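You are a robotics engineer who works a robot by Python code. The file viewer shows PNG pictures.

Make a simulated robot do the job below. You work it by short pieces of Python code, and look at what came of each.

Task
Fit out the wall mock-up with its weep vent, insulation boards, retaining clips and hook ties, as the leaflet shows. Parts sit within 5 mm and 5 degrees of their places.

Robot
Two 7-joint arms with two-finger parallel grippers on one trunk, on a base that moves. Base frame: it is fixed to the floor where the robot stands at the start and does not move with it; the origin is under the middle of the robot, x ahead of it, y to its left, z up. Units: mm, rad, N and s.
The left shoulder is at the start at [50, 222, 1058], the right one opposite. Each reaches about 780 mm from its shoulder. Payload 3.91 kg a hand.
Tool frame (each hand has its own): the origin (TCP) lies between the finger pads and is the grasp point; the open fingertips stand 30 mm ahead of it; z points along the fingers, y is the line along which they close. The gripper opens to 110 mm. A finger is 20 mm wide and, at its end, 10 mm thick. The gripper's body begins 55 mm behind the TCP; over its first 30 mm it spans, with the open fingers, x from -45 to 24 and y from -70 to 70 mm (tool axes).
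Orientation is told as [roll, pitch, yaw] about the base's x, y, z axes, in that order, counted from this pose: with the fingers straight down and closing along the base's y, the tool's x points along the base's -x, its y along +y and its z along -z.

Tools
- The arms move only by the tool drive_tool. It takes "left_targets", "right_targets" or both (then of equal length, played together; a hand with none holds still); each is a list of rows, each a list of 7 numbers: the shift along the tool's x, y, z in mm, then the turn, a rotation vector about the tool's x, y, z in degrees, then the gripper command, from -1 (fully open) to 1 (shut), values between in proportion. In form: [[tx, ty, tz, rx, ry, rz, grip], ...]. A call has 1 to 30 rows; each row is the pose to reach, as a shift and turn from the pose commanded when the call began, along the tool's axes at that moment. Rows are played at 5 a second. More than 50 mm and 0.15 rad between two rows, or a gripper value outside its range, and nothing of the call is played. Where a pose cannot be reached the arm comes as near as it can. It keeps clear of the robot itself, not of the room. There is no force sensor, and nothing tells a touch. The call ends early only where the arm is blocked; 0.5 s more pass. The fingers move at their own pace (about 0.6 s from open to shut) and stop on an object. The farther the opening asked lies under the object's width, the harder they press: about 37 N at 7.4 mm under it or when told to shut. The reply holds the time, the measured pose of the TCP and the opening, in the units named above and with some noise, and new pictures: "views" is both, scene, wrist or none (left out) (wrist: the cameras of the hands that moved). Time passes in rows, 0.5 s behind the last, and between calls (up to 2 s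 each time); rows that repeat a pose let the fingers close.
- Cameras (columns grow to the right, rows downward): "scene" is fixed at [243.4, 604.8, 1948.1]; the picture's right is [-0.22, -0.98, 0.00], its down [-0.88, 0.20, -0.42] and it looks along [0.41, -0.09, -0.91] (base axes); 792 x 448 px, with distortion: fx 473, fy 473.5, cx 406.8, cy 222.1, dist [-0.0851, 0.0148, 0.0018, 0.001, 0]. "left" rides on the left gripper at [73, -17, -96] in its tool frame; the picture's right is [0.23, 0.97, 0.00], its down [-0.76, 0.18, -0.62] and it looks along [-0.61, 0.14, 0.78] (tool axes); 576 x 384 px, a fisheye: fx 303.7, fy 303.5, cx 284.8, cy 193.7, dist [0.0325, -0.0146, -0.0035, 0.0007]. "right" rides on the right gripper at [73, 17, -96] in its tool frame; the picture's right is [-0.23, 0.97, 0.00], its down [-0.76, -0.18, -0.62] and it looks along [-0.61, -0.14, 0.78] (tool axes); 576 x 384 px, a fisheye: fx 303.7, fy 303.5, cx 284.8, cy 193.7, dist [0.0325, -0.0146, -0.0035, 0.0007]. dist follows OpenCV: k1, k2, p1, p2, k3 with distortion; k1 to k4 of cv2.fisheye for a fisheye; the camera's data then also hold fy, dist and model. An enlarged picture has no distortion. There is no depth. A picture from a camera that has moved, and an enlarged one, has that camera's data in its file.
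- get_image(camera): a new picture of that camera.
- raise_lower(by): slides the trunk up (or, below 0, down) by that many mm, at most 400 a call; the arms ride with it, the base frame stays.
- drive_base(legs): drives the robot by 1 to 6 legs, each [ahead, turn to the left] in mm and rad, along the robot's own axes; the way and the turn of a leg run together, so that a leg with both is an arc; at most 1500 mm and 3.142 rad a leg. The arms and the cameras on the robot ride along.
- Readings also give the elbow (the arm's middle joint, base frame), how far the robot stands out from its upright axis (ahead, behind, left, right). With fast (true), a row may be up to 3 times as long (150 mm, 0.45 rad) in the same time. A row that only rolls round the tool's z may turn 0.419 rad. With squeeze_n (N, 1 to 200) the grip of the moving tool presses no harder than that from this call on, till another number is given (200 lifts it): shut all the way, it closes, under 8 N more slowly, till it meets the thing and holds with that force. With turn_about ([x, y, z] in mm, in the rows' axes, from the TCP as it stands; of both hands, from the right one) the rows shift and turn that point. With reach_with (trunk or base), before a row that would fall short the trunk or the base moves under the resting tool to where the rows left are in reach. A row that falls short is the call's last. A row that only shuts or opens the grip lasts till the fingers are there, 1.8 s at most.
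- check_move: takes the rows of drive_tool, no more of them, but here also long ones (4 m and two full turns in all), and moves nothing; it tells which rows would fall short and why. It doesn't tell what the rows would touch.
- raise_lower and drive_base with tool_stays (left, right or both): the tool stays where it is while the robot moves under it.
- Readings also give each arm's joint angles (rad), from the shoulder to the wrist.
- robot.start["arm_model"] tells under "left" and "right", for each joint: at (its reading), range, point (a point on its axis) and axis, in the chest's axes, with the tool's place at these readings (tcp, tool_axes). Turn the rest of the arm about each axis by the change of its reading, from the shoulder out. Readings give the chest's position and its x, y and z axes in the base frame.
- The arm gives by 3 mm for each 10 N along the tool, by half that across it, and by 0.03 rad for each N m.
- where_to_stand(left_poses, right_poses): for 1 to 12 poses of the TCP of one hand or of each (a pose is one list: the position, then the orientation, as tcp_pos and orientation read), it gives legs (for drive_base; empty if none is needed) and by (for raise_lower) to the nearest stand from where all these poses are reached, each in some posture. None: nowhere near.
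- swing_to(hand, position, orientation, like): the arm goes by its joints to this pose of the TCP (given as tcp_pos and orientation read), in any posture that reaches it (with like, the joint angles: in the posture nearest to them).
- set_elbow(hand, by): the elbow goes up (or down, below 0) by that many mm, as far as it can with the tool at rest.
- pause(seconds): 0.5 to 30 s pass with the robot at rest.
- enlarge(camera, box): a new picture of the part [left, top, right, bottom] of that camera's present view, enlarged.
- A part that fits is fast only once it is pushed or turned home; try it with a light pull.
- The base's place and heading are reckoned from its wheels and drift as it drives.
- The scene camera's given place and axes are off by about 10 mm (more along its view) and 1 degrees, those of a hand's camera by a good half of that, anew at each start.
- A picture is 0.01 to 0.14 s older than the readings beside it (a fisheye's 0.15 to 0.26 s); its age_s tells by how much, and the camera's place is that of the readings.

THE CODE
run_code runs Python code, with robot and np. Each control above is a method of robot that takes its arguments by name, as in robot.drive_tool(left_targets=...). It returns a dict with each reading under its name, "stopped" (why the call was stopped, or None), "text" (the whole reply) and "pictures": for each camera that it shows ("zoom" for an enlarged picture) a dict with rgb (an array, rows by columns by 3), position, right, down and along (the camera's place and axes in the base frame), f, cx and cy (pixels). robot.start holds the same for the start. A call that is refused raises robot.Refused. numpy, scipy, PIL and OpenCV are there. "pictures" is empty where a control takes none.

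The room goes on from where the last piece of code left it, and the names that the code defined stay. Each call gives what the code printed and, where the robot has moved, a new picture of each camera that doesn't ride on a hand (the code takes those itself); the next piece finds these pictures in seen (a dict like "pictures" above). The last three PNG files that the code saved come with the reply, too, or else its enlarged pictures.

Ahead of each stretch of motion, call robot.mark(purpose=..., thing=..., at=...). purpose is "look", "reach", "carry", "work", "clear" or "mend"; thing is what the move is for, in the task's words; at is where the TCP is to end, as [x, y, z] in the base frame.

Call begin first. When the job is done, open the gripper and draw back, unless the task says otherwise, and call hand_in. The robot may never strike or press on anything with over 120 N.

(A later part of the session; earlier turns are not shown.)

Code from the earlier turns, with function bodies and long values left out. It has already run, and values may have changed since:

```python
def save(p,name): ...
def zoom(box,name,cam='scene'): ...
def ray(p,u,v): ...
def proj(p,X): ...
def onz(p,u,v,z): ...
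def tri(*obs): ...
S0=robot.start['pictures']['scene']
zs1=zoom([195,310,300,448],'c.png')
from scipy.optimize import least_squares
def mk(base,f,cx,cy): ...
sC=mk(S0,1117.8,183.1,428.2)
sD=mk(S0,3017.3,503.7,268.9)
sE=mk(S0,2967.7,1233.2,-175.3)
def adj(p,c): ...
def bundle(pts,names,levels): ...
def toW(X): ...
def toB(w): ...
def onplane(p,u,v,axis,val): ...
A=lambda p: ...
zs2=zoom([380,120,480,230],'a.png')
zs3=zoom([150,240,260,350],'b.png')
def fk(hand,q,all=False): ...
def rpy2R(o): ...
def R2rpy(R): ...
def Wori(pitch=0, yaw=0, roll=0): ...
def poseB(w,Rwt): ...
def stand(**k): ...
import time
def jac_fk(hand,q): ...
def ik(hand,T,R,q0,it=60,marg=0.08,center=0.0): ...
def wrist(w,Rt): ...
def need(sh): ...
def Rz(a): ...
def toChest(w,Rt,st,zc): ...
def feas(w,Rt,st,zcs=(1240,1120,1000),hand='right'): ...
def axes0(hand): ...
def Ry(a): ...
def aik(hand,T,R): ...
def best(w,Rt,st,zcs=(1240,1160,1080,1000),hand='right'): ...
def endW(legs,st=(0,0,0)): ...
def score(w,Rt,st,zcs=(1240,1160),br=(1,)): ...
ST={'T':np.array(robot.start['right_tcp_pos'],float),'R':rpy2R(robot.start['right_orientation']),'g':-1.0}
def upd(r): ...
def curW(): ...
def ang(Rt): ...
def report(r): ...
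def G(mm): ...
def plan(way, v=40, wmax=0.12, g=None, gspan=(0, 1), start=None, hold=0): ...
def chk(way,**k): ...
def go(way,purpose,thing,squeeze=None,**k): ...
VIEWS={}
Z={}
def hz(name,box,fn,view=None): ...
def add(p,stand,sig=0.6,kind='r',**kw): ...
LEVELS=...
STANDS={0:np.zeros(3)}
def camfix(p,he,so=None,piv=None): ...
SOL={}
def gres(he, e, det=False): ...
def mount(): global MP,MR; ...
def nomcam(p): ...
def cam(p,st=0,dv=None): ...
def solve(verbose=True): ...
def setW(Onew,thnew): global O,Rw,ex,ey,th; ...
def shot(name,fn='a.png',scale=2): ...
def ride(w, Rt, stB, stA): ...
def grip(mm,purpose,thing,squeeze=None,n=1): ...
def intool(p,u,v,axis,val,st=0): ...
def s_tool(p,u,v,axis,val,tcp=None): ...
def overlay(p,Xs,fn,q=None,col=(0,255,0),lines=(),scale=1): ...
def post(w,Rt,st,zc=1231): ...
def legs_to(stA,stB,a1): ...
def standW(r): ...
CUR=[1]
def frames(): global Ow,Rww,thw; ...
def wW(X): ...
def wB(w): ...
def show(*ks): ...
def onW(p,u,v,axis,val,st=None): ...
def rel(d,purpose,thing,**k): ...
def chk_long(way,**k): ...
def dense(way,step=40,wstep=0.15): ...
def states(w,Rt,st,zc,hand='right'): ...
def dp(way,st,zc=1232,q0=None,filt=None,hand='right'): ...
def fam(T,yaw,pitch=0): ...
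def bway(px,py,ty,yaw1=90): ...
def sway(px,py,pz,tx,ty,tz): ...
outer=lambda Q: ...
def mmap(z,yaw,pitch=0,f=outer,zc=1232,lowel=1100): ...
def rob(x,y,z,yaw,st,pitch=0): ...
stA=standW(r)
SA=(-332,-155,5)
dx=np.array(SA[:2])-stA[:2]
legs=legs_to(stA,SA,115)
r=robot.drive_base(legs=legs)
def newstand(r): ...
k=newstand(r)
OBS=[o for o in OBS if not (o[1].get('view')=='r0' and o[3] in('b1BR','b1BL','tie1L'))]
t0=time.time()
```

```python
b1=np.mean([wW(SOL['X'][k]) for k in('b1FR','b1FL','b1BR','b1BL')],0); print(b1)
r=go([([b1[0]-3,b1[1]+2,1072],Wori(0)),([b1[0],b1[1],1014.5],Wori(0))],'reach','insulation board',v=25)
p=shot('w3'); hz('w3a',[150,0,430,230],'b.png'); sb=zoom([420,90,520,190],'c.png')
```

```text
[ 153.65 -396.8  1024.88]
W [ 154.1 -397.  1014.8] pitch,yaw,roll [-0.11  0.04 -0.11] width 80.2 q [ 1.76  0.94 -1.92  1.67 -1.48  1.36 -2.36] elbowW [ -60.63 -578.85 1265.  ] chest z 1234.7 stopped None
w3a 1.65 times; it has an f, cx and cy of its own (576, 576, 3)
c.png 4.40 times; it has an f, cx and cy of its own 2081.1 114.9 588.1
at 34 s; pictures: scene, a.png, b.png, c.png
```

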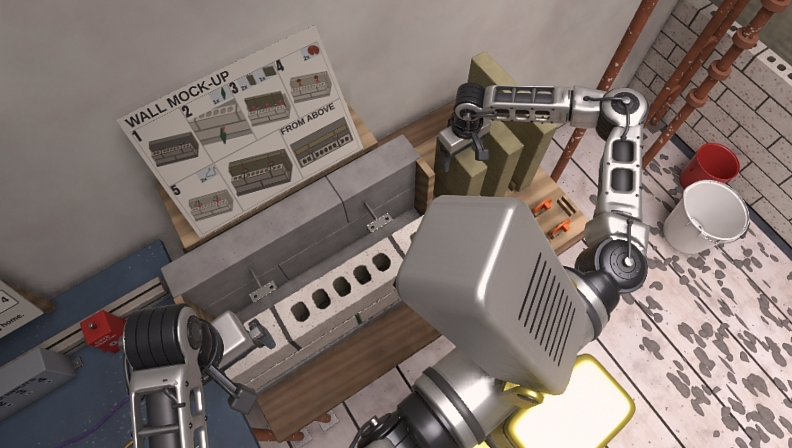

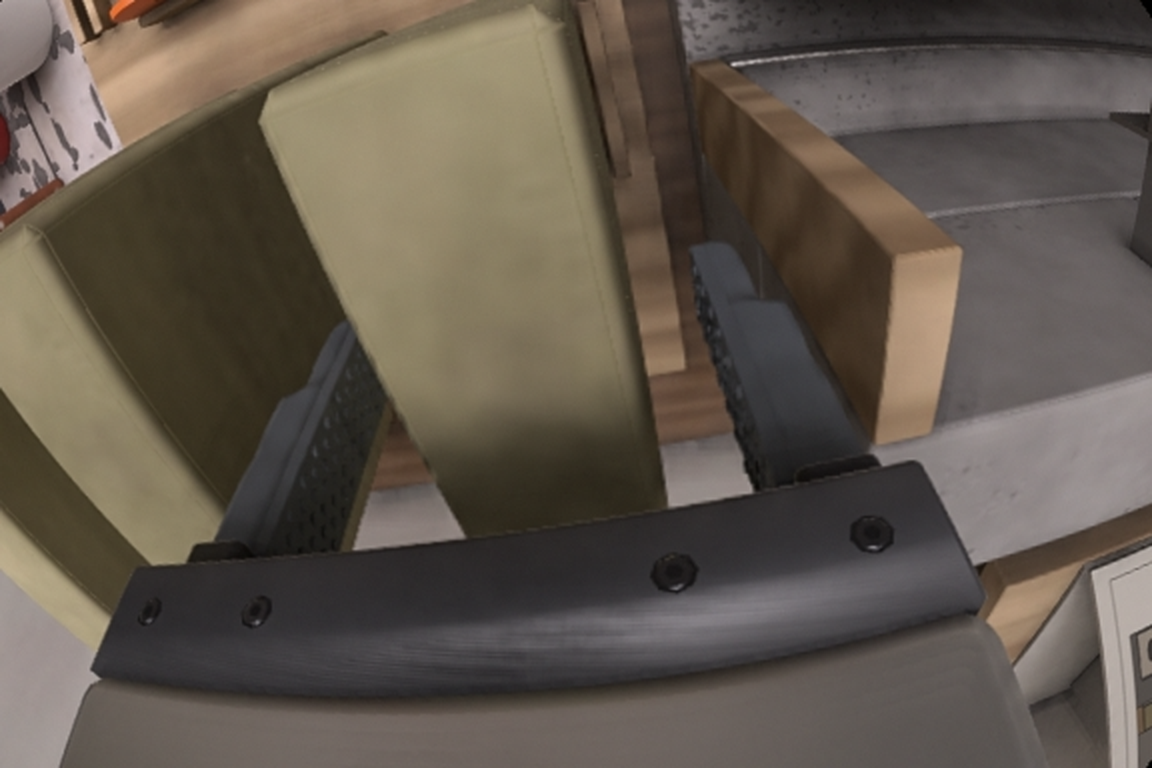

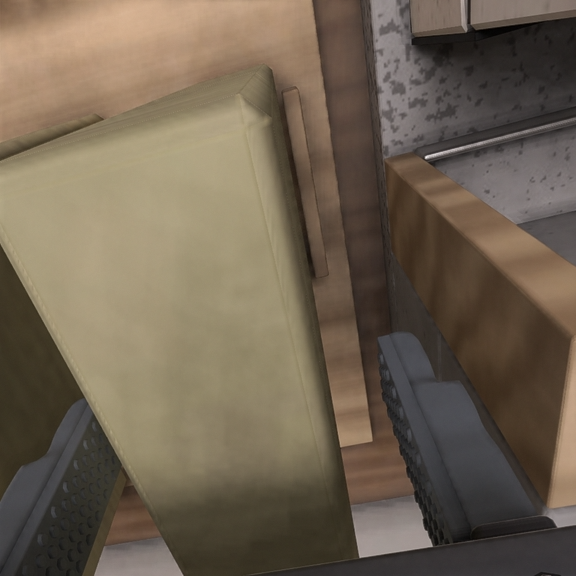

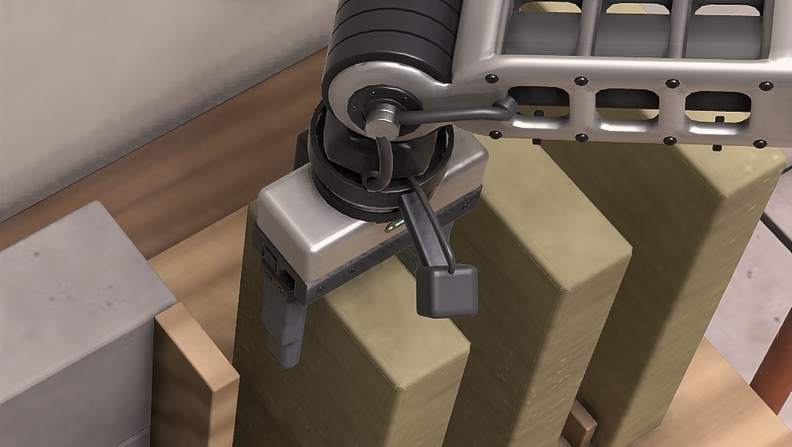

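```python
hz('w3b',[335,0,455,100],'a.png'); hz('w3c',[440,0,576,150],'b.png')
print([intool(Z['w3a'],u,v,2,-10.5) for u,v in [(0,240),(185,574),(273,125),(357,555)]])
print([intool(VIEWS['w3'],u/2-.25,v/2-.25,2,-9) for u,v in [(258,122),(562,25),(533,5),(270,90)]])
```

```text
w3b 3.39 times; it has an f, cx and cy of its own (576, 576, 3)
w3c 0.95 times; it has an f, cx and cy of its own (576, 576, 3)
[array([ 62.05, -22.25, -10.5 ]), array([-28.03, -22.07, -10.5 ]), array([ 67.33,  25.15, -10.5 ]), array([-31.17,  25.07, -10.5 ])]
[array([ 68.15, -23.57,  -9.  ]), array([68.03, 24.52, -9.  ]), array([71.74, 21.37, -9.  ]), array([ 72.1 , -19.51,  -9.  ])]
at 34 s; pictures: a.png, b.png
```

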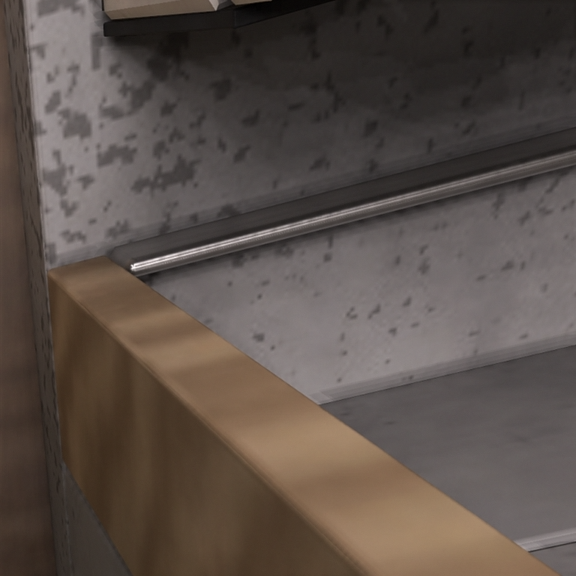

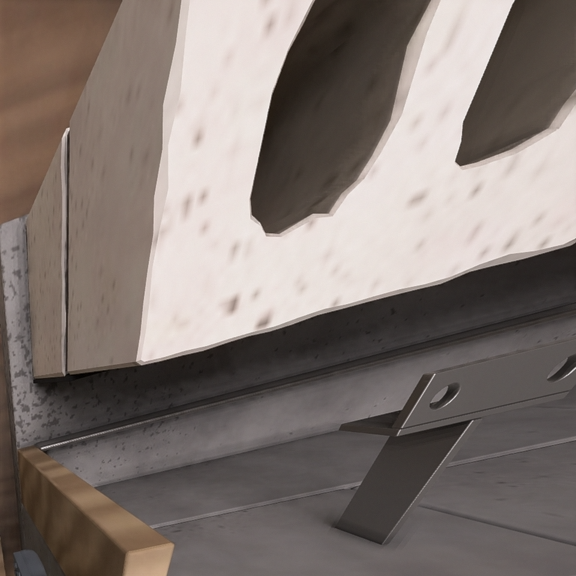

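```python
a=onW('w3b',120,250,2,760); b=onW('w3b',576,128,2,760); print(a,b)
for uv in [(132,266),(135,275),(576,151),(576,166)]: print(uv,onW('w3b',*uv,0,a[0]),onW('w3b',*uv,0,a[0]+3),onW('w3b',*uv,2,775))
print('leaf foot',onW('w3b',330,403,2,760),onW('w3b',576,347,2,760),'batten foot',onW('w3b',49,272,2,760),onW('w3b',105,256,2,760))
print('anchor',onW('w3c',340,427,0,139.5),onW('w3c',334,525,0,199),onW('w3c',385,543,0,199))
hz('w3d',[365,10,405,45],'a.png')
```

```text
[ 143.43 -293.31  760.  ] [ 142.45 -168.42  760.  ]
(132, 266) [ 143.43 -295.73  785.04] [ 146.43 -292.28  769.88] [ 145.41 -293.44  775.  ]
(135, 275) [ 143.43 -297.68  796.68] [ 146.43 -294.32  782.06] [ 147.88 -292.69  775.  ]
(576, 151) [ 143.43 -180.82  783.56] [ 146.43 -172.05  768.34] [ 145.11 -175.89  775.  ]
(576, 166) [ 143.43 -189.81  800.36] [ 146.43 -181.45  785.91] [ 148.69 -175.14  775.  ]
leaf foot [ 201.5  -229.56  760.  ] [ 201.84 -156.01  760.  ] batten foot [ 144.37 -314.24  760.  ] [ 143.97 -297.71  760.  ]
anchor [ 139.5  -177.78  932.98] [ 199.   -150.15  932.47] [ 199.   -149.81  959.9 ]
w3d 7.08 times; it has an f, cx and cy of its own (576, 576, 3)
at 34 s; pictures: a.png
```

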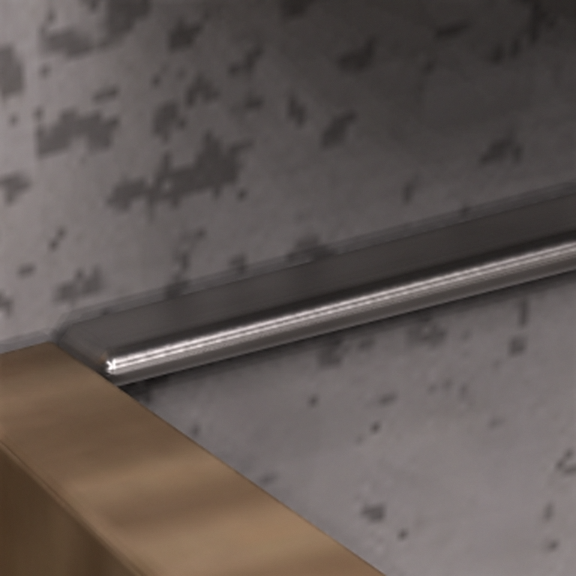

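```python
robot.mark(purpose='reach',thing='insulation board',at=[float(x) for x in ST['T']])
r=robot.drive_tool(right_targets=[[0,1.1,0,0,0,0,G(55)],[0,1.1,0,0,0,0,1]]); ST['g']=1.0; upd(r); report(r)
p=shot('w4',None)
stA=standW(r); SC=(stA[0],stA[1],73)
w,R=curW()
wayL=[(w+[0,0,45],R),([110,-392,1180],Wori(0)),([70,-385,1280],Wori(0,-15)),rob(385,-80,1280,-90,stA)]
chk(wayL)
chk_long(wayL+[ride(w_,R_,SC,stA) for w_,R_ in (([100,225,1280],Wori(0,-90)),([174,225,1275],Wori(0,-90)),([174,225,1048],Wori(0,-90)))])
print(ride(*wayL[-1],stA,SC)[0])
```

```text
W [ 153.95 -394.72 1014.6 ] pitch,yaw,roll [ 0.06 -0.08 -0.34] width 49.6 q [ 1.76  0.94 -1.92  1.68 -1.48  1.37 -2.35] elbowW [ -60.98 -580.74 1263.9 ] chest z 1234.7 stopped None
20 rows: every row is in reach
every row is in reach
[-146.63  196.14 1280.  ]
at 35 s; pictures: scene
```

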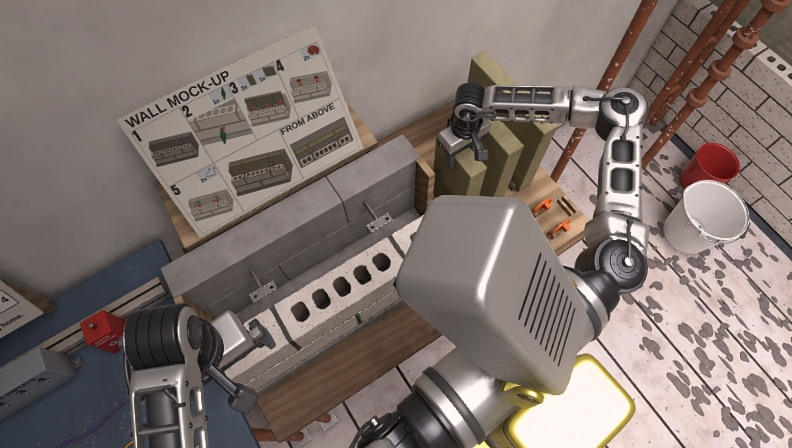

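```python
wayL=[(w+[0,0,45],R),([110,-393,1180],Wori(0)),([62,-385,1280],Wori(0,-15)),rob(385,-80,1280,-90,stA)]
r=go(wayL,'carry','insulation board',v=36,wmax=0.11)
p=shot('w5')
```

```text
W [  52.83 -199.78 1281.3 ] pitch,yaw,roll [ -0.23 -85.11  -0.11] width 49.6 q [ 2.44  0.43 -1.89  1.62 -0.8   1.63 -0.49] elbowW [ -74.27 -458.6  1443.6 ] chest z 1233.7 stopped None
at 40 s; pictures: scene, a.png
```

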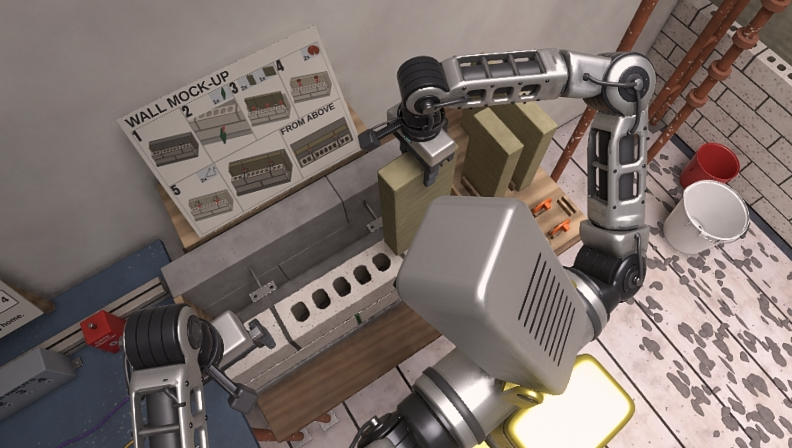

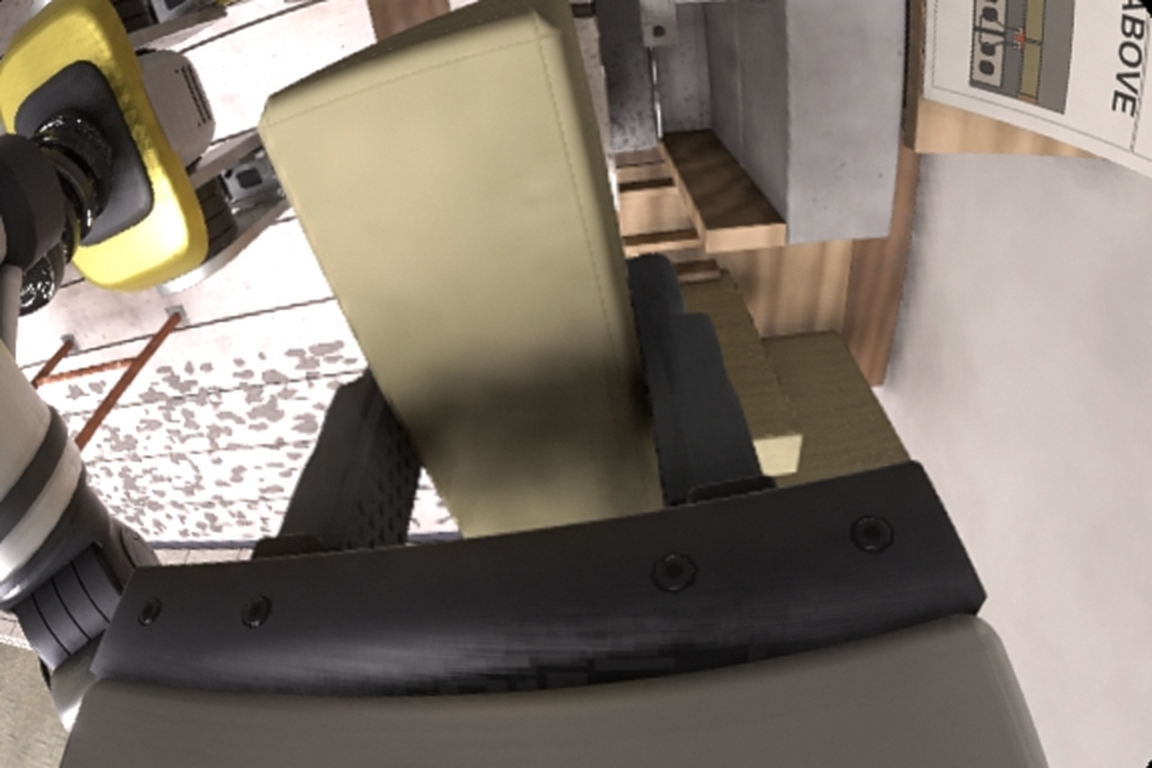

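```python
q=cam(VIEWS['w5'],CUR[0]); sA_=adj(S0,SOL['cS'])
Xc,e=tri((q,196/2,272/2),(sA_,594,357)); print(wW(Xc),e)
Xc,e=tri((q,105/2,289/2),(sA_,633,402)); print(wW(Xc),e)
for z in (500,700,900): print(z,onW(VIEWS['w5'],200/2,268/2,2,z),onW(VIEWS['w5'],213/2,100/2,2,z),onW(S0,594,357,2,z))
print(stA, r['stands out'])
r2=robot.where_to_stand(right_poses=[poseB([174,225,1275],Wori(0,-90)),poseB([174,225,1048],Wori(0,-90))]); print(r2['text'])
x_,y_,h_=r['robot x, y, heading']; print(endW(r2['legs'],(x_,y_,h_)))
r2=robot.where_to_stand(right_poses=[poseB([174,100,1275],Wori(0,-90))]); print(r2['text']); print(endW(r2['legs'],(x_,y_,h_)))
```

```text
[-386.49 -370.94  836.8 ] [37.8, 37.8]
[-502.85 -354.08  874.9 ] [45.3, 45.3]
500 [-637.63 -454.12  500.  ] [-484.55 -179.53  500.  ] [-419.15 -550.42  500.  ]
700 [-476.02 -378.6   700.  ] [-357.76 -166.5   700.  ] [-401.32 -468.11  700.  ]
900 [-314.4  -303.08  900.  ] [-230.98 -153.47  900.  ] [-383.49 -385.79  900.  ]
[-335.69 -148.65    4.62] [438.0, 293.0, 530.0, 396.0]
legs: [[0.0, -1.326], [-309.2, 0.0], [0.0, 2.374]]
by: 0.0
[-434.58  144.23   64.67]
legs: [[0.0, -1.107], [-167.7, 0.0], [0.0, 2.154]]
by: 0.0
[-422.58   -5.29   64.61]
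at 40 s; pictures: scene
```

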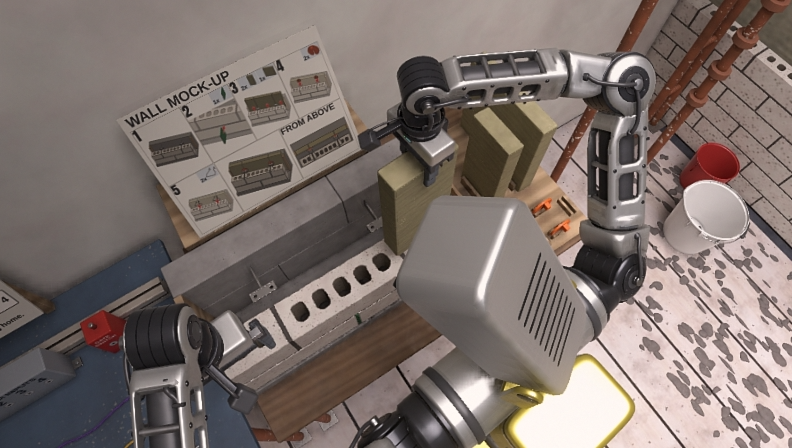

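```python
hz('w5a',[0,0,150,170],'a.png'); sy=zoom([440,330,660,448],'b.png')
```

```text
w5a 0.92 times; it has an f, cx and cy of its own (576, 576, 3)
b.png 3.44 times; it has an f, cx and cy of its own 1628.2 -114.8 -366.2
at 40 s; pictures: a.png, b.png
```

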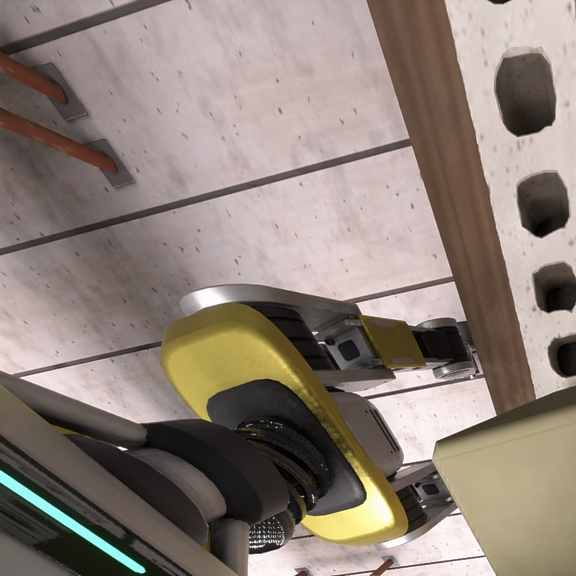

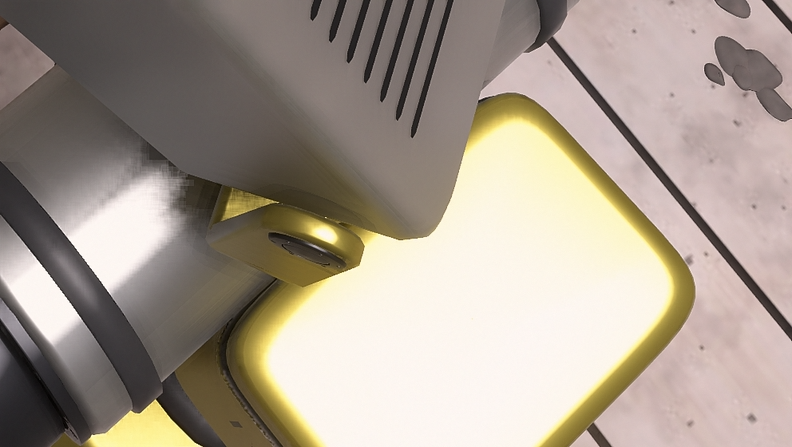

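```python
def toRob(w,st): return Rz(-st[2])@(np.array(w)-[st[0],st[1],0])
for z in (600,650,700,750,800,850,900):
    print(z,[toRob(onW('w5a',u,v,2,z),stA)[:2].round() for u,v in [(252,306),(406,532),(163,345),(205,288),(330,392),(403,462),(360,305),(460,378)]])
for h in (10,25,40,55,70,85):
    pass
# where would the planner stand for low, far poses (trunk kept up)
for w_,R_ in (([420,-100,1250],Wori(70,0)),([420,0,1250],Wori(70,20)),([400,100,1250],Wori(70,30)),([480,-200,1250],Wori(70,0)),([540,-200,1250],Wori(70,0))):
    r2=robot.where_to_stand(right_poses=[poseB(w_,R_)]); print(w_,endW(r2['legs'],(x_,y_,h_)) if r2['legs'] is not None else None,r2['by'])
```

```text
600 [array([-216.,  239.]), array([-228., -239.]), array([-447.,  234.]), array([-279.,  277.]), array([-178.,   94.]), array([-112.,  -68.]), array([-13., 195.]), array([117.,  53.])]
650 [array([-176.,  224.]), array([-187., -224.]), array([-392.,  219.]), array([-235.,  259.]), array([-140.,   87.]), array([-79., -64.]), array([ 14., 182.]), array([136.,  49.])]
700 [array([-136.,  208.]), array([-146., -209.]), array([-337.,  203.]), array([-190.,  241.]), array([-102.,   81.]), array([-45., -60.]), array([ 41., 169.]), array([155.,  45.])]
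750 [array([-96., 192.]), array([-105., -194.]), array([-282.,  188.]), array([-146.,  223.]), array([-65.,  75.]), array([-12., -56.]), array([ 69., 156.]), array([173.,  41.])]
800 [array([-56., 176.]), array([ -64., -179.]), array([-227.,  172.]), array([-102.,  205.]), array([-27.,  68.]), array([ 22., -52.]), array([ 96., 143.]), array([192.,  37.])]
850 [array([-15., 160.]), array([ -23., -164.]), array([-172.,  157.]), array([-58., 186.]), array([11., 62.]), array([ 55., -48.]), array([123., 130.]), array([211.,  34.])]
900 [array([ 25., 145.]), array([  17., -150.]), array([-118.,  141.]), array([-14., 168.]), array([48., 55.]), array([ 88., -44.]), array([150., 117.]), array([230.,  30.])]
[420, -100, 1250] [-410.48 -154.78   64.61] 0.0
[420, 0, 1250] [-410.48 -154.78   64.61] 0.0
[400, 100, 1250] [-416.58  -80.04   64.67] 0.0
[480, -200, 1250] [-410.48 -154.78   64.61] 0.0
[540, -200, 1250] [-335.73 -148.74   64.61] -200.0
at 40 s; pictures: scene
```

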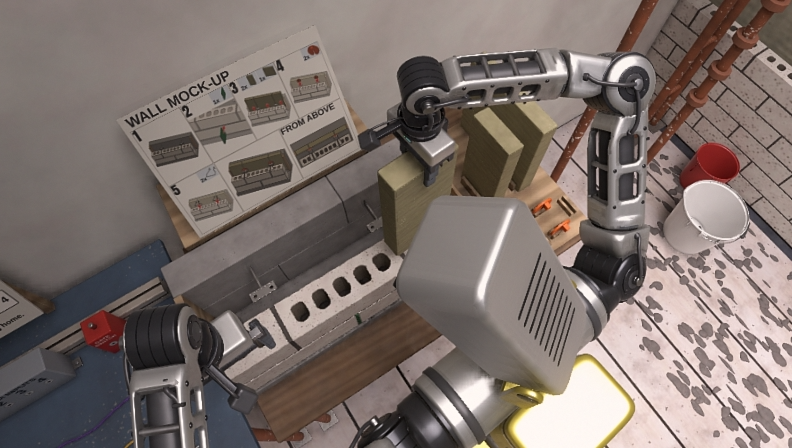

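```python
SC=(-397,-15,57)
def run_legs(st,legs):
    px,py,h=st[0],st[1],np.radians(st[2]); tr=[]
    for a,t in legs:
        px+=a*np.sinc(t/2/np.pi)*np.cos(h+t/2); py+=a*np.sinc(t/2/np.pi)*np.sin(h+t/2); h+=t; tr.append(np.array([px,py,np.degrees(h)]))
    return tr
def shuffle(stA,stB,hmid):
    mkl=lambda x:[[float(x[0]),0.0],[0.0,float(np.radians(hmid-stA[2]))],[float(x[1]),float(np.radians(stB[2]-hmid))]]
    x=least_squares(lambda x:run_legs(stA,mkl(x))[-1][:2]-stB[:2],[-100,150]).x; return mkl(x)
legs=shuffle(stA,np.array(SC),72); print(legs,run_legs(stA,legs))
seq=[([40,235,1280],Wori(0,-80)),([110,225,1280],Wori(0,-90)),([174,225,1275],Wori(0,-90)),([174,225,1048],Wori(0,-90))]
print(ride(*curW(),stA,SC)[0],ang(ride(*curW(),stA,SC)[1]))
rows=chk([ride(w_,R_,SC,stA) for w_,R_ in seq])
if 'every row' in robot.check_move(right_targets=rows)['text']:
    robot.mark(purpose='carry',thing='insulation board',at=[float(x) for x in toB(ride(*curW(),stA,SC)[0])])
    r=robot.drive_base(legs=legs); upd(r); report(r); print(standW(r)); p=shot('w6')
```

```text
[[-130.49084097541967, 0.0], [0.0, 1.1760044878249545], [160.1736416328427, -0.2617993877991494]] [array([-465.76, -159.16,    4.62]), array([-465.76, -159.16,   72.  ]), array([-397.,  -15.,   57.])]
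[-119.34  261.52 1281.3 ] [ -0.23 -32.73  -0.11]
18 rows: every row is in reach
W [-113.2   253.44 1281.6 ] pitch,yaw,roll [  0.06 -34.05   0.  ] width 49.6 q [ 2.43  0.43 -1.89  1.62 -0.8   1.63 -0.48] elbowW [  12.69   -7.56 1440.1 ] chest z 1233.0 stopped None
[-395.25  -19.67   56.07]
at 46 s; pictures: scene, a.png
```

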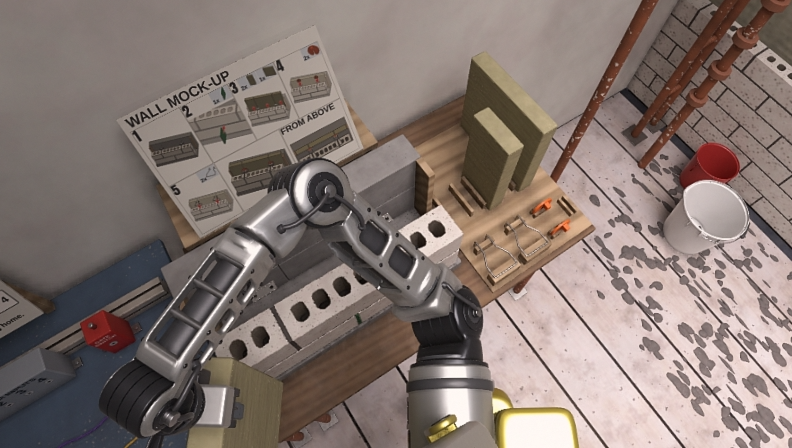

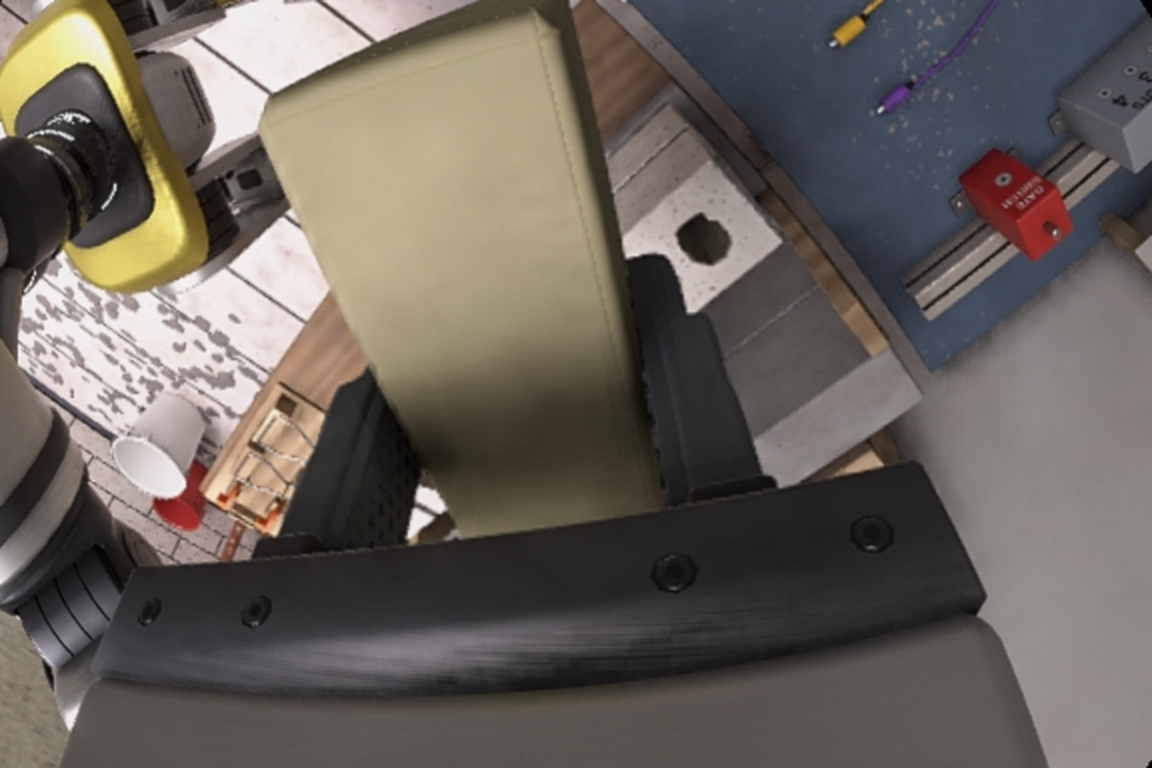

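```python
hz('w6a',[295,25,475,245],'a.png'); hz('w6b',[90,180,180,280],'b.png'); sb=zoom([170,330,310,448],'c.png')
```

```text
w6a 2.07 times; it has an f, cx and cy of its own (576, 576, 3)
w6b 4.73 times; it has an f, cx and cy of its own (576, 576, 3)
c.png 3.55 times; it has an f, cx and cy of its own 1680.4 1007.5 -385.7
at 46 s; pictures: a.png, b.png, c.png
```

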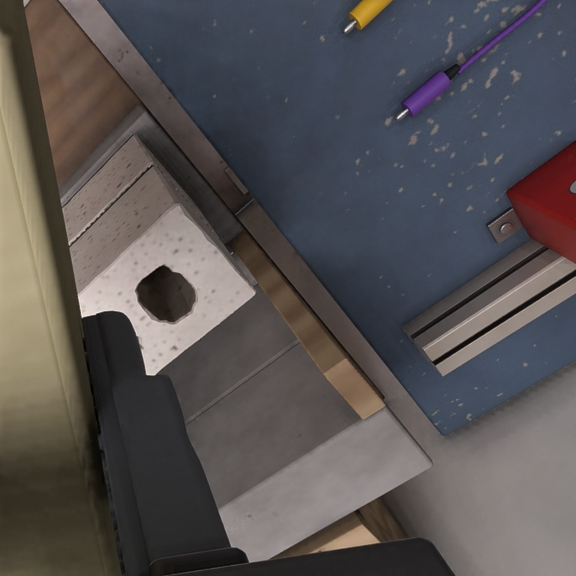

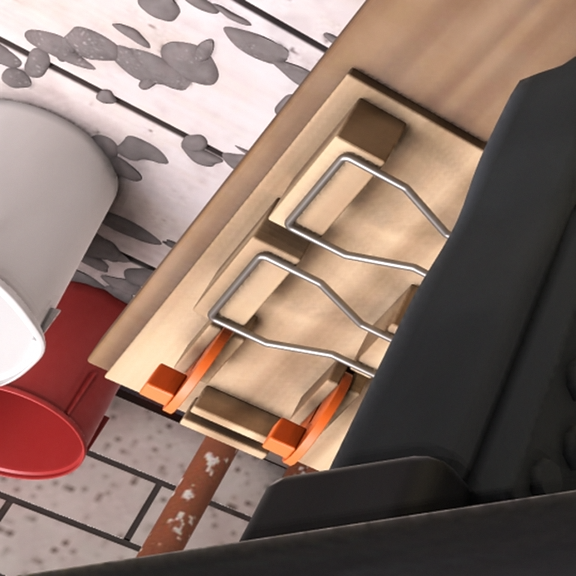

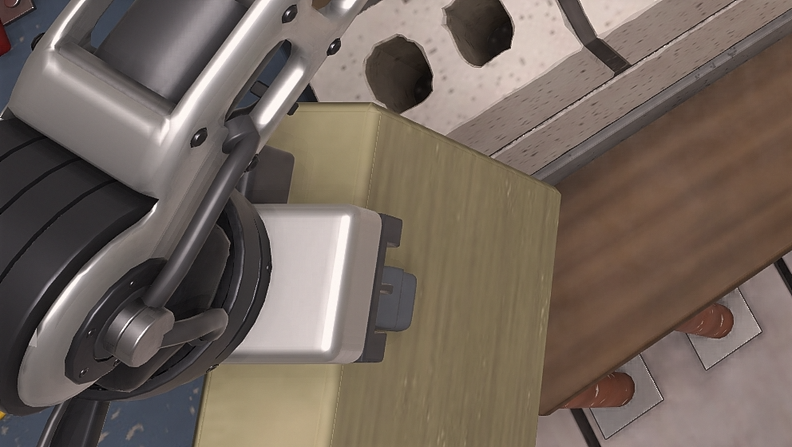

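```python
k=newstand(r)
add('w6a',k,sig=0.8,brickFL=(179,202),brickBL=(256,291),battenL_FL=(347,358),battenL_FR=(324,374),battenL_BR=(363,419),battenL_BL=(385,403),leafBL=(433,464))
add(zs3,0,kind='s',sig=0.8,battenL_BL=(268,236),battenL_BR=(303,221),battenL_FR=(340,312),leafBL=(216,115))
add(zs1,0,kind='s',sig=0.8,brickBL=(283,108))
add('w6b',k,sig=1.2,tie1L=(346,158),tie1R=(291,226),tie2L=(261,258),tie2R=(214,318),trayFR=(106,376))
OBS=[o for o in OBS if not (o[1] is sC and o[3]=='battenR_FL')]
LEVELS[2]+=['battenL_FR','battenL_BR','battenL_BL','leafBL']; LEVELS[0]+=['brickBL']
solve(); frames()
show('battenL_FL','battenL_FR','battenL_BR','battenL_BL','brickFL','brickBL','leafBL','aRh_r','aRh_l','aRw_w','battenR_FL','battenR_BL')
print('anchorL',[onW(sE,u,v,2,962) for u,v in [(272,295),(376,234),(232,284),(386,193),(414,241),(260,333),(236,101),(307,235)]])
report(r); print(standW(r))
r=go([([0,240,1281],Wori(0,-70)),([105,225,1280],Wori(0,-90))],'carry','insulation board',v=32,wmax=0.11)
p=shot('w7'); hz('w7a',[270,0,470,200],'b.png')
```

```text
cost 65.1 n 190 scene [-9.55 -1.8  14.8   0.07  0.43 -0.55] left [-5.28  1.34  2.18 -0.24 -0.26  0.09] hand [ 8.48 -3.06 -4.43 -0.32  0.54  0.2 ] sd [0.27 0.46 0.82 0.11 0.09 0.07] stands {1: array([-0.36, -1.05,  0.74]), 2: array([-1.15,  6.12,  0.5 ]), 3: array([-4.83,  4.8 ,  1.1 ])}
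worst [('r', 'r0', 'tie1HookR', 1.6), ('l', None, 'tie2L', 1.6), ('r', 'r0', 'brickBR', 2.1), ('s', None, 'battenL_FL', 1.7), ('r', 'r0', 'plinthFR', 1.5), ('r', 'v1', 'tie2R', 2.0), ('r', 'v1', 'tie1L', 2.2), ('r', 'v6', 'brickFR', 1.9), ('r', 'v6', 'jRl', 1.9), ('r', 'v6', 'jRr', 1.7), ('r', 'w2', 'tie2R', 1.6)]
battenL_FL [ 143.96  315.93 1009.24] [2.77 2.53 1.06]
battenL_FR [ 142.94  299.88 1009.36] [2.77 2.47 1.12]
battenL_BR [ 199.02  298.52 1009.23] [2.8  2.47 1.11]
battenL_BL [ 200.09  316.49 1009.02] [2.85 2.5  1.11]
brickFL [ -0.96 298.87 960.54] [2.58 2.41 0.73]
brickBL [ 88.65 298.71 960.13] [2.69 2.4  0.85]
leafBL [ 279.78  315.04 1009.17] [2.93 2.52 1.1 ]
aRh_r [ 128.46 -171.24  961.43] [1.54 1.42 1.03]
aRh_l [ 128.65 -131.38  961.42] [1.62 1.49 1.01]
aRw_w [ 199.57 -151.69  962.27] [1.74 1.53 1.27]
battenR_FL [ 143.93 -298.69 1009.27] [1.4  1.34 1.  ]
battenR_BL [ 199.   -299.33 1009.18] [1.59 1.44 1.1 ]
anchorL [array([128.66, 171.47, 962.  ]), array([128.56, 131.6 , 962.  ]), array([139.84, 181.33, 962.  ]), array([140.06, 121.97, 962.  ]), array([118.99, 121.67, 962.  ]), array([118.73, 180.78, 962.  ]), array([200.14, 151.18, 962.  ]), array([141.48, 151.87, 962.  ])]
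W [-118.    256.13 1281.6 ] pitch,yaw,roll [  0.06 -33.5   -0.  ] width 49.6 q [ 2.43  0.43 -1.89  1.62 -0.8   1.63 -0.48] elbowW [  10.41   -3.64 1440.1 ] chest z 1233.0 stopped None
[-397.4   -19.7    56.63]
W [ 103.26  226.16 1279.9 ] pitch,yaw,roll [ -0.11 -90.05  -0.17] width 49.6 q [ 2.44  0.66 -2.22  1.28 -0.94  1.73 -0.13] elbowW [  49.04  -51.58 1416.4 ] chest z 1234.3 stopped None
w7a 2.15 times; it has an f, cx and cy of its own (576, 576, 3)
at 49 s; pictures: scene, a.png, b.png
```

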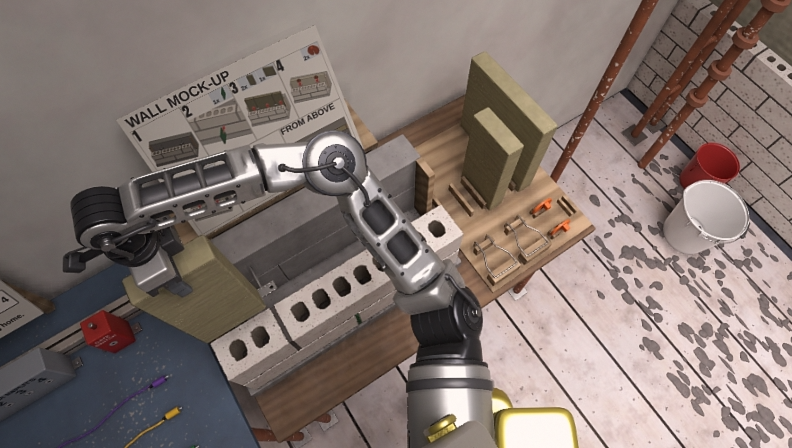

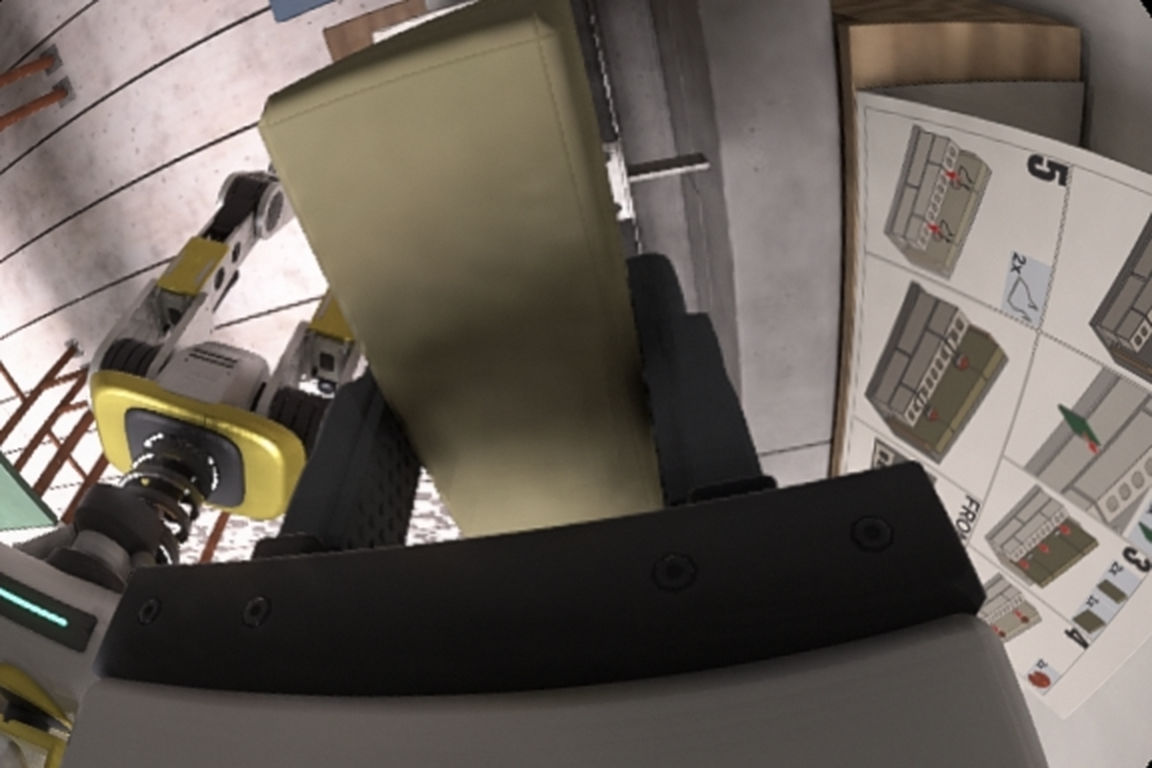

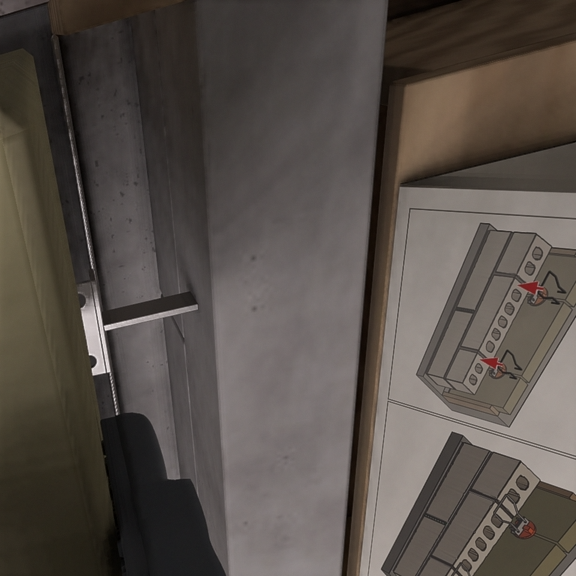

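```python
sb=zoom([185,265,295,355],'a.png'); hz('w7b',[255,0,375,120],'b.png'); hz('w7c',[420,50,540,240],'c.png')
```

```text
a.png 4.81 times; it has an f, cx and cy of its own 2276.8 1214.4 -207.4
w7b 3.73 times; it has an f, cx and cy of its own (576, 576, 3)
w7c 2.14 times; it has an f, cx and cy of its own (576, 576, 3)
at 49 s; pictures: a.png, b.png, c.png
```

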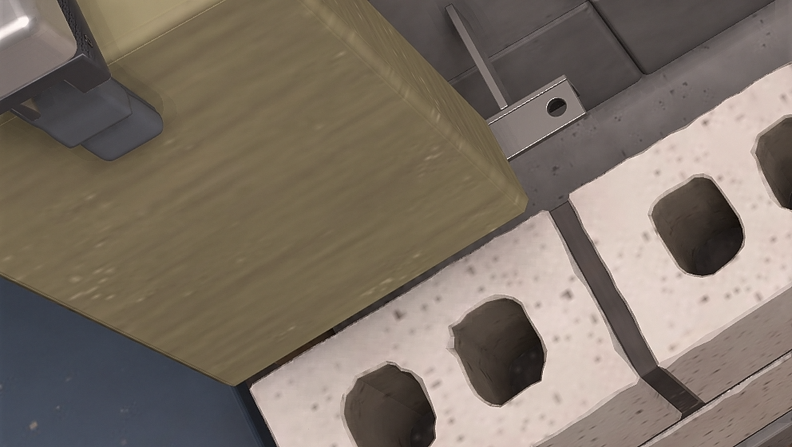

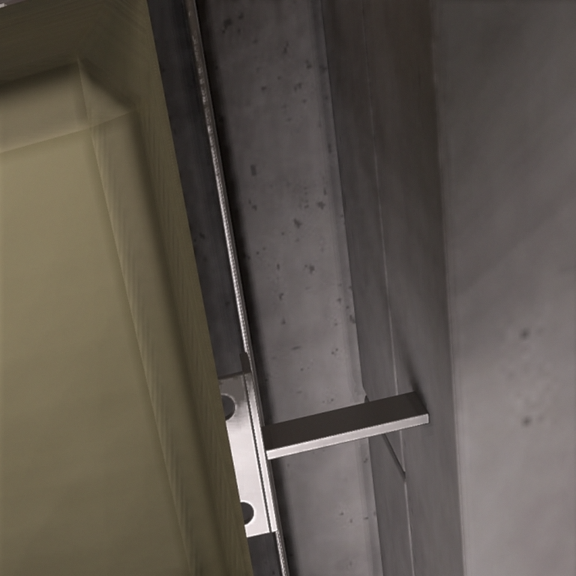

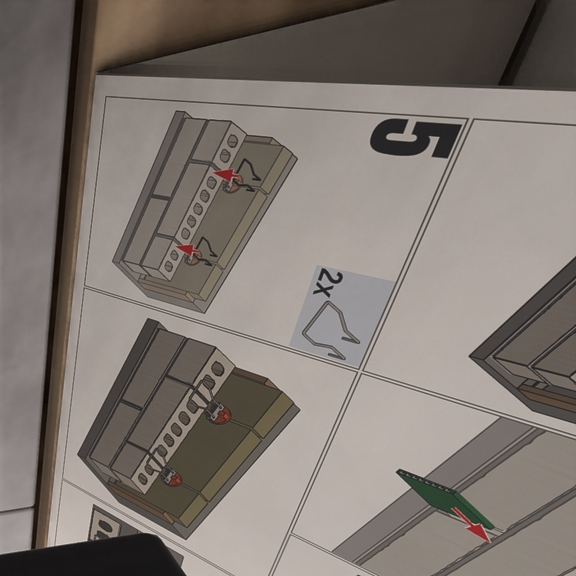

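```python
add('w7b',k,sig=0.5,aLw_w=(428,419),aLw_p=(267,455),aLh_r=(244,514),aL_br=(277,531))
add(sE,0,kind='s',sig=0.5,aLh_l=(272,295),aLh_r=(376,234),aL_bl=(232,284),aL_br=(386,193),aL_fr=(414,241),aL_fl=(260,333),aLw_w=(236,101),aLw_p=(307,235))
add(VIEWS['w7'],k,sig=1.2,leafJ=(759/2-.25,453/2-.25))
LEVELS[-1]+=['aLh_r','aLh_l','aL_bl','aL_br','aL_fr','aL_fl','aLw_w','aLw_p','aRw_w','aRw_p']
solve(); frames(); show('aLw_w','aLw_p','aLh_r','aL_br','battenL_BR','battenL_FR'); report(r)
w,R=curW(); zb=w[2]-288.3
print('foot front',onW(sb,236,387,2,zb+1.5),onW(sb,400,290,2,zb+1.5),onW(sb,523,215,2,zb+1.5),'right silhouette',onW(sb,527,203,2,zb+3))
print('left edge',onW(sb,0,274,0,w[0]-23),onW(sb,230,386,0,w[0]-23),'right back edge',onW(sb,370,0,0,w[0]+23),onW(sb,495,135,0,w[0]+23))
print('hand: foot back left',onW('w7a',30,49,2,zb+2), 'batten foot',onW('w7a',53,34,2,777),onW('w7a',132,19,2,760),'leaf foot',onW('w7b',326,100,2,760),onW('w7b',378,560,2,760),'leaf top',onW('w7b',437,100,2,1009),onW('w7b',462,560,2,1009),'rail',onW('w7b',213,100,2,777),onW('w7b',291,570,2,777))
print('pred foot',w+R@[71,-25,288.3],w+R@[-69,-25,288.3])
```

```text
cost 76.8 n 199 scene [-7.87 -1.13 16.86  0.06  0.54 -0.54] left [-5.33  1.44  2.94 -0.24 -0.2   0.11] hand [ 8.55 -2.86 -4.82 -0.24  0.48  0.2 ] sd [0.26 0.45 0.8  0.1  0.09 0.07] stands {1: array([-0.2 , -0.64,  0.78]), 2: array([-0.67,  6.66,  0.5 ]), 3: array([-4.61,  6.89,  1.09])}
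worst [('r', 'r0', 'tie1HookR', 1.7), ('l', None, 'tie2L', 1.7), ('r', 'r0', 'brickBR', 1.9), ('s', None, 'battenL_FL', 1.9), ('r', 'v1', 'tie2R', 1.9), ('r', 'v1', 'tie1L', 2.2), ('r', 'v6', 'brickFR', 1.8), ('r', 'v6', 'jRl', 2.0), ('r', 'v6', 'jRr', 1.7), ('r', 'w2', 'tie2R', 1.6), ('r', 'w7', 'leafJ', 11.2)]
aLw_w [200.02 151.34 961.79] [2.37 1.99 1.06]
aLw_p [141.41 151.9  961.85] [2.29 1.97 1.05]
aLh_r [128.95 131.69 961.63] [2.23 1.93 1.04]
aL_br [140.25 122.13 961.68] [2.21 1.91 1.04]
battenL_BR [ 199.39  299.07 1008.94] [2.79 2.31 1.09]
battenL_FR [ 143.28  300.44 1009.08] [2.76 2.29 1.1 ]
W [ 103.85  227.4  1279.9 ] pitch,yaw,roll [ -0.11 -90.05  -0.17] width 49.6 q [ 2.44  0.66 -2.22  1.28 -0.94  1.73 -0.13] elbowW [  49.63  -50.34 1416.4 ] chest z 1234.3 stopped None
foot front [ 80.02 296.12 993.1 ] [ 79.52 221.41 993.1 ] [ 80.01 163.18 993.1 ] right silhouette [ 83.26 159.21 994.6 ]
left edge [  80.85  295.11 1198.89] [ 80.85 297.42 995.56] right back edge [ 126.85  156.31 1150.1 ] [126.85 159.73 974.28]
hand: foot back left [127.98 298.35 993.6 ] batten foot [144.43 300.42 777.  ] [202.6  295.71 760.  ] leaf foot [198.97 231.8  760.  ] [199.    3.9 760. ] leaf top [ 200.83  253.58 1009.  ] [ 199.71  117.83 1009.  ] rail [148.32 245.06 777.  ] [148.54  17.35 777.  ]
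pred foot [ 78.06 299.   991.82] [ 77.93 159.   991.54]
at 49 s; pictures: none, as the robot has not moved
```

```python
OBS=[o for o in OBS if not (o[1].get('view')=='w7' and o[3]=='leafJ')]
solve(False); frames(); report(r)
yb=(wW(SOL['X']['aLw_p'])[1]+1.6+np.mean([wW(SOL['X'][k_])[1] for k_ in('battenL_BR','battenL_FR')]))/2; print(yb)
r=go([([145,yb-4,1279],Wori(0,-90,0.2)),([171,yb-2.5,1275],Wori(0,-90,0.5)),([173.5,yb-1,1258],Wori(0,-90,0.6))],'carry','insulation board',v=18)
p=shot('w8'); sb=zoom([185,245,295,335],'b.png'); hz('w8a',[120,0,350,130],'c.png')
```

```text
W [ 103.85  227.45 1279.9 ] pitch,yaw,roll [ -0.11 -90.    -0.17] width 49.6 q [ 2.44  0.66 -2.22  1.28 -0.94  1.73 -0.13] elbowW [  49.88  -50.34 1416.4 ] chest z 1234.3 stopped None
226.60094704975424
W [ 175.35  223.9  1258.4 ] pitch,yaw,roll [  0.06 -90.11   0.23] width 49.6 q [ 2.32  0.67 -2.23  1.06 -1.02  1.74 -0.34] elbowW [  63.73  -38.28 1390.8 ] chest z 1234.3 stopped None
b.png 4.85 times; it has an f, cx and cy of its own 2292.4 1219.1 -111.5
w8a 1.99 times; it has an f, cx and cy of its own (576, 576, 3)
at 51 s; pictures: scene, a.png, b.png, c.png
```

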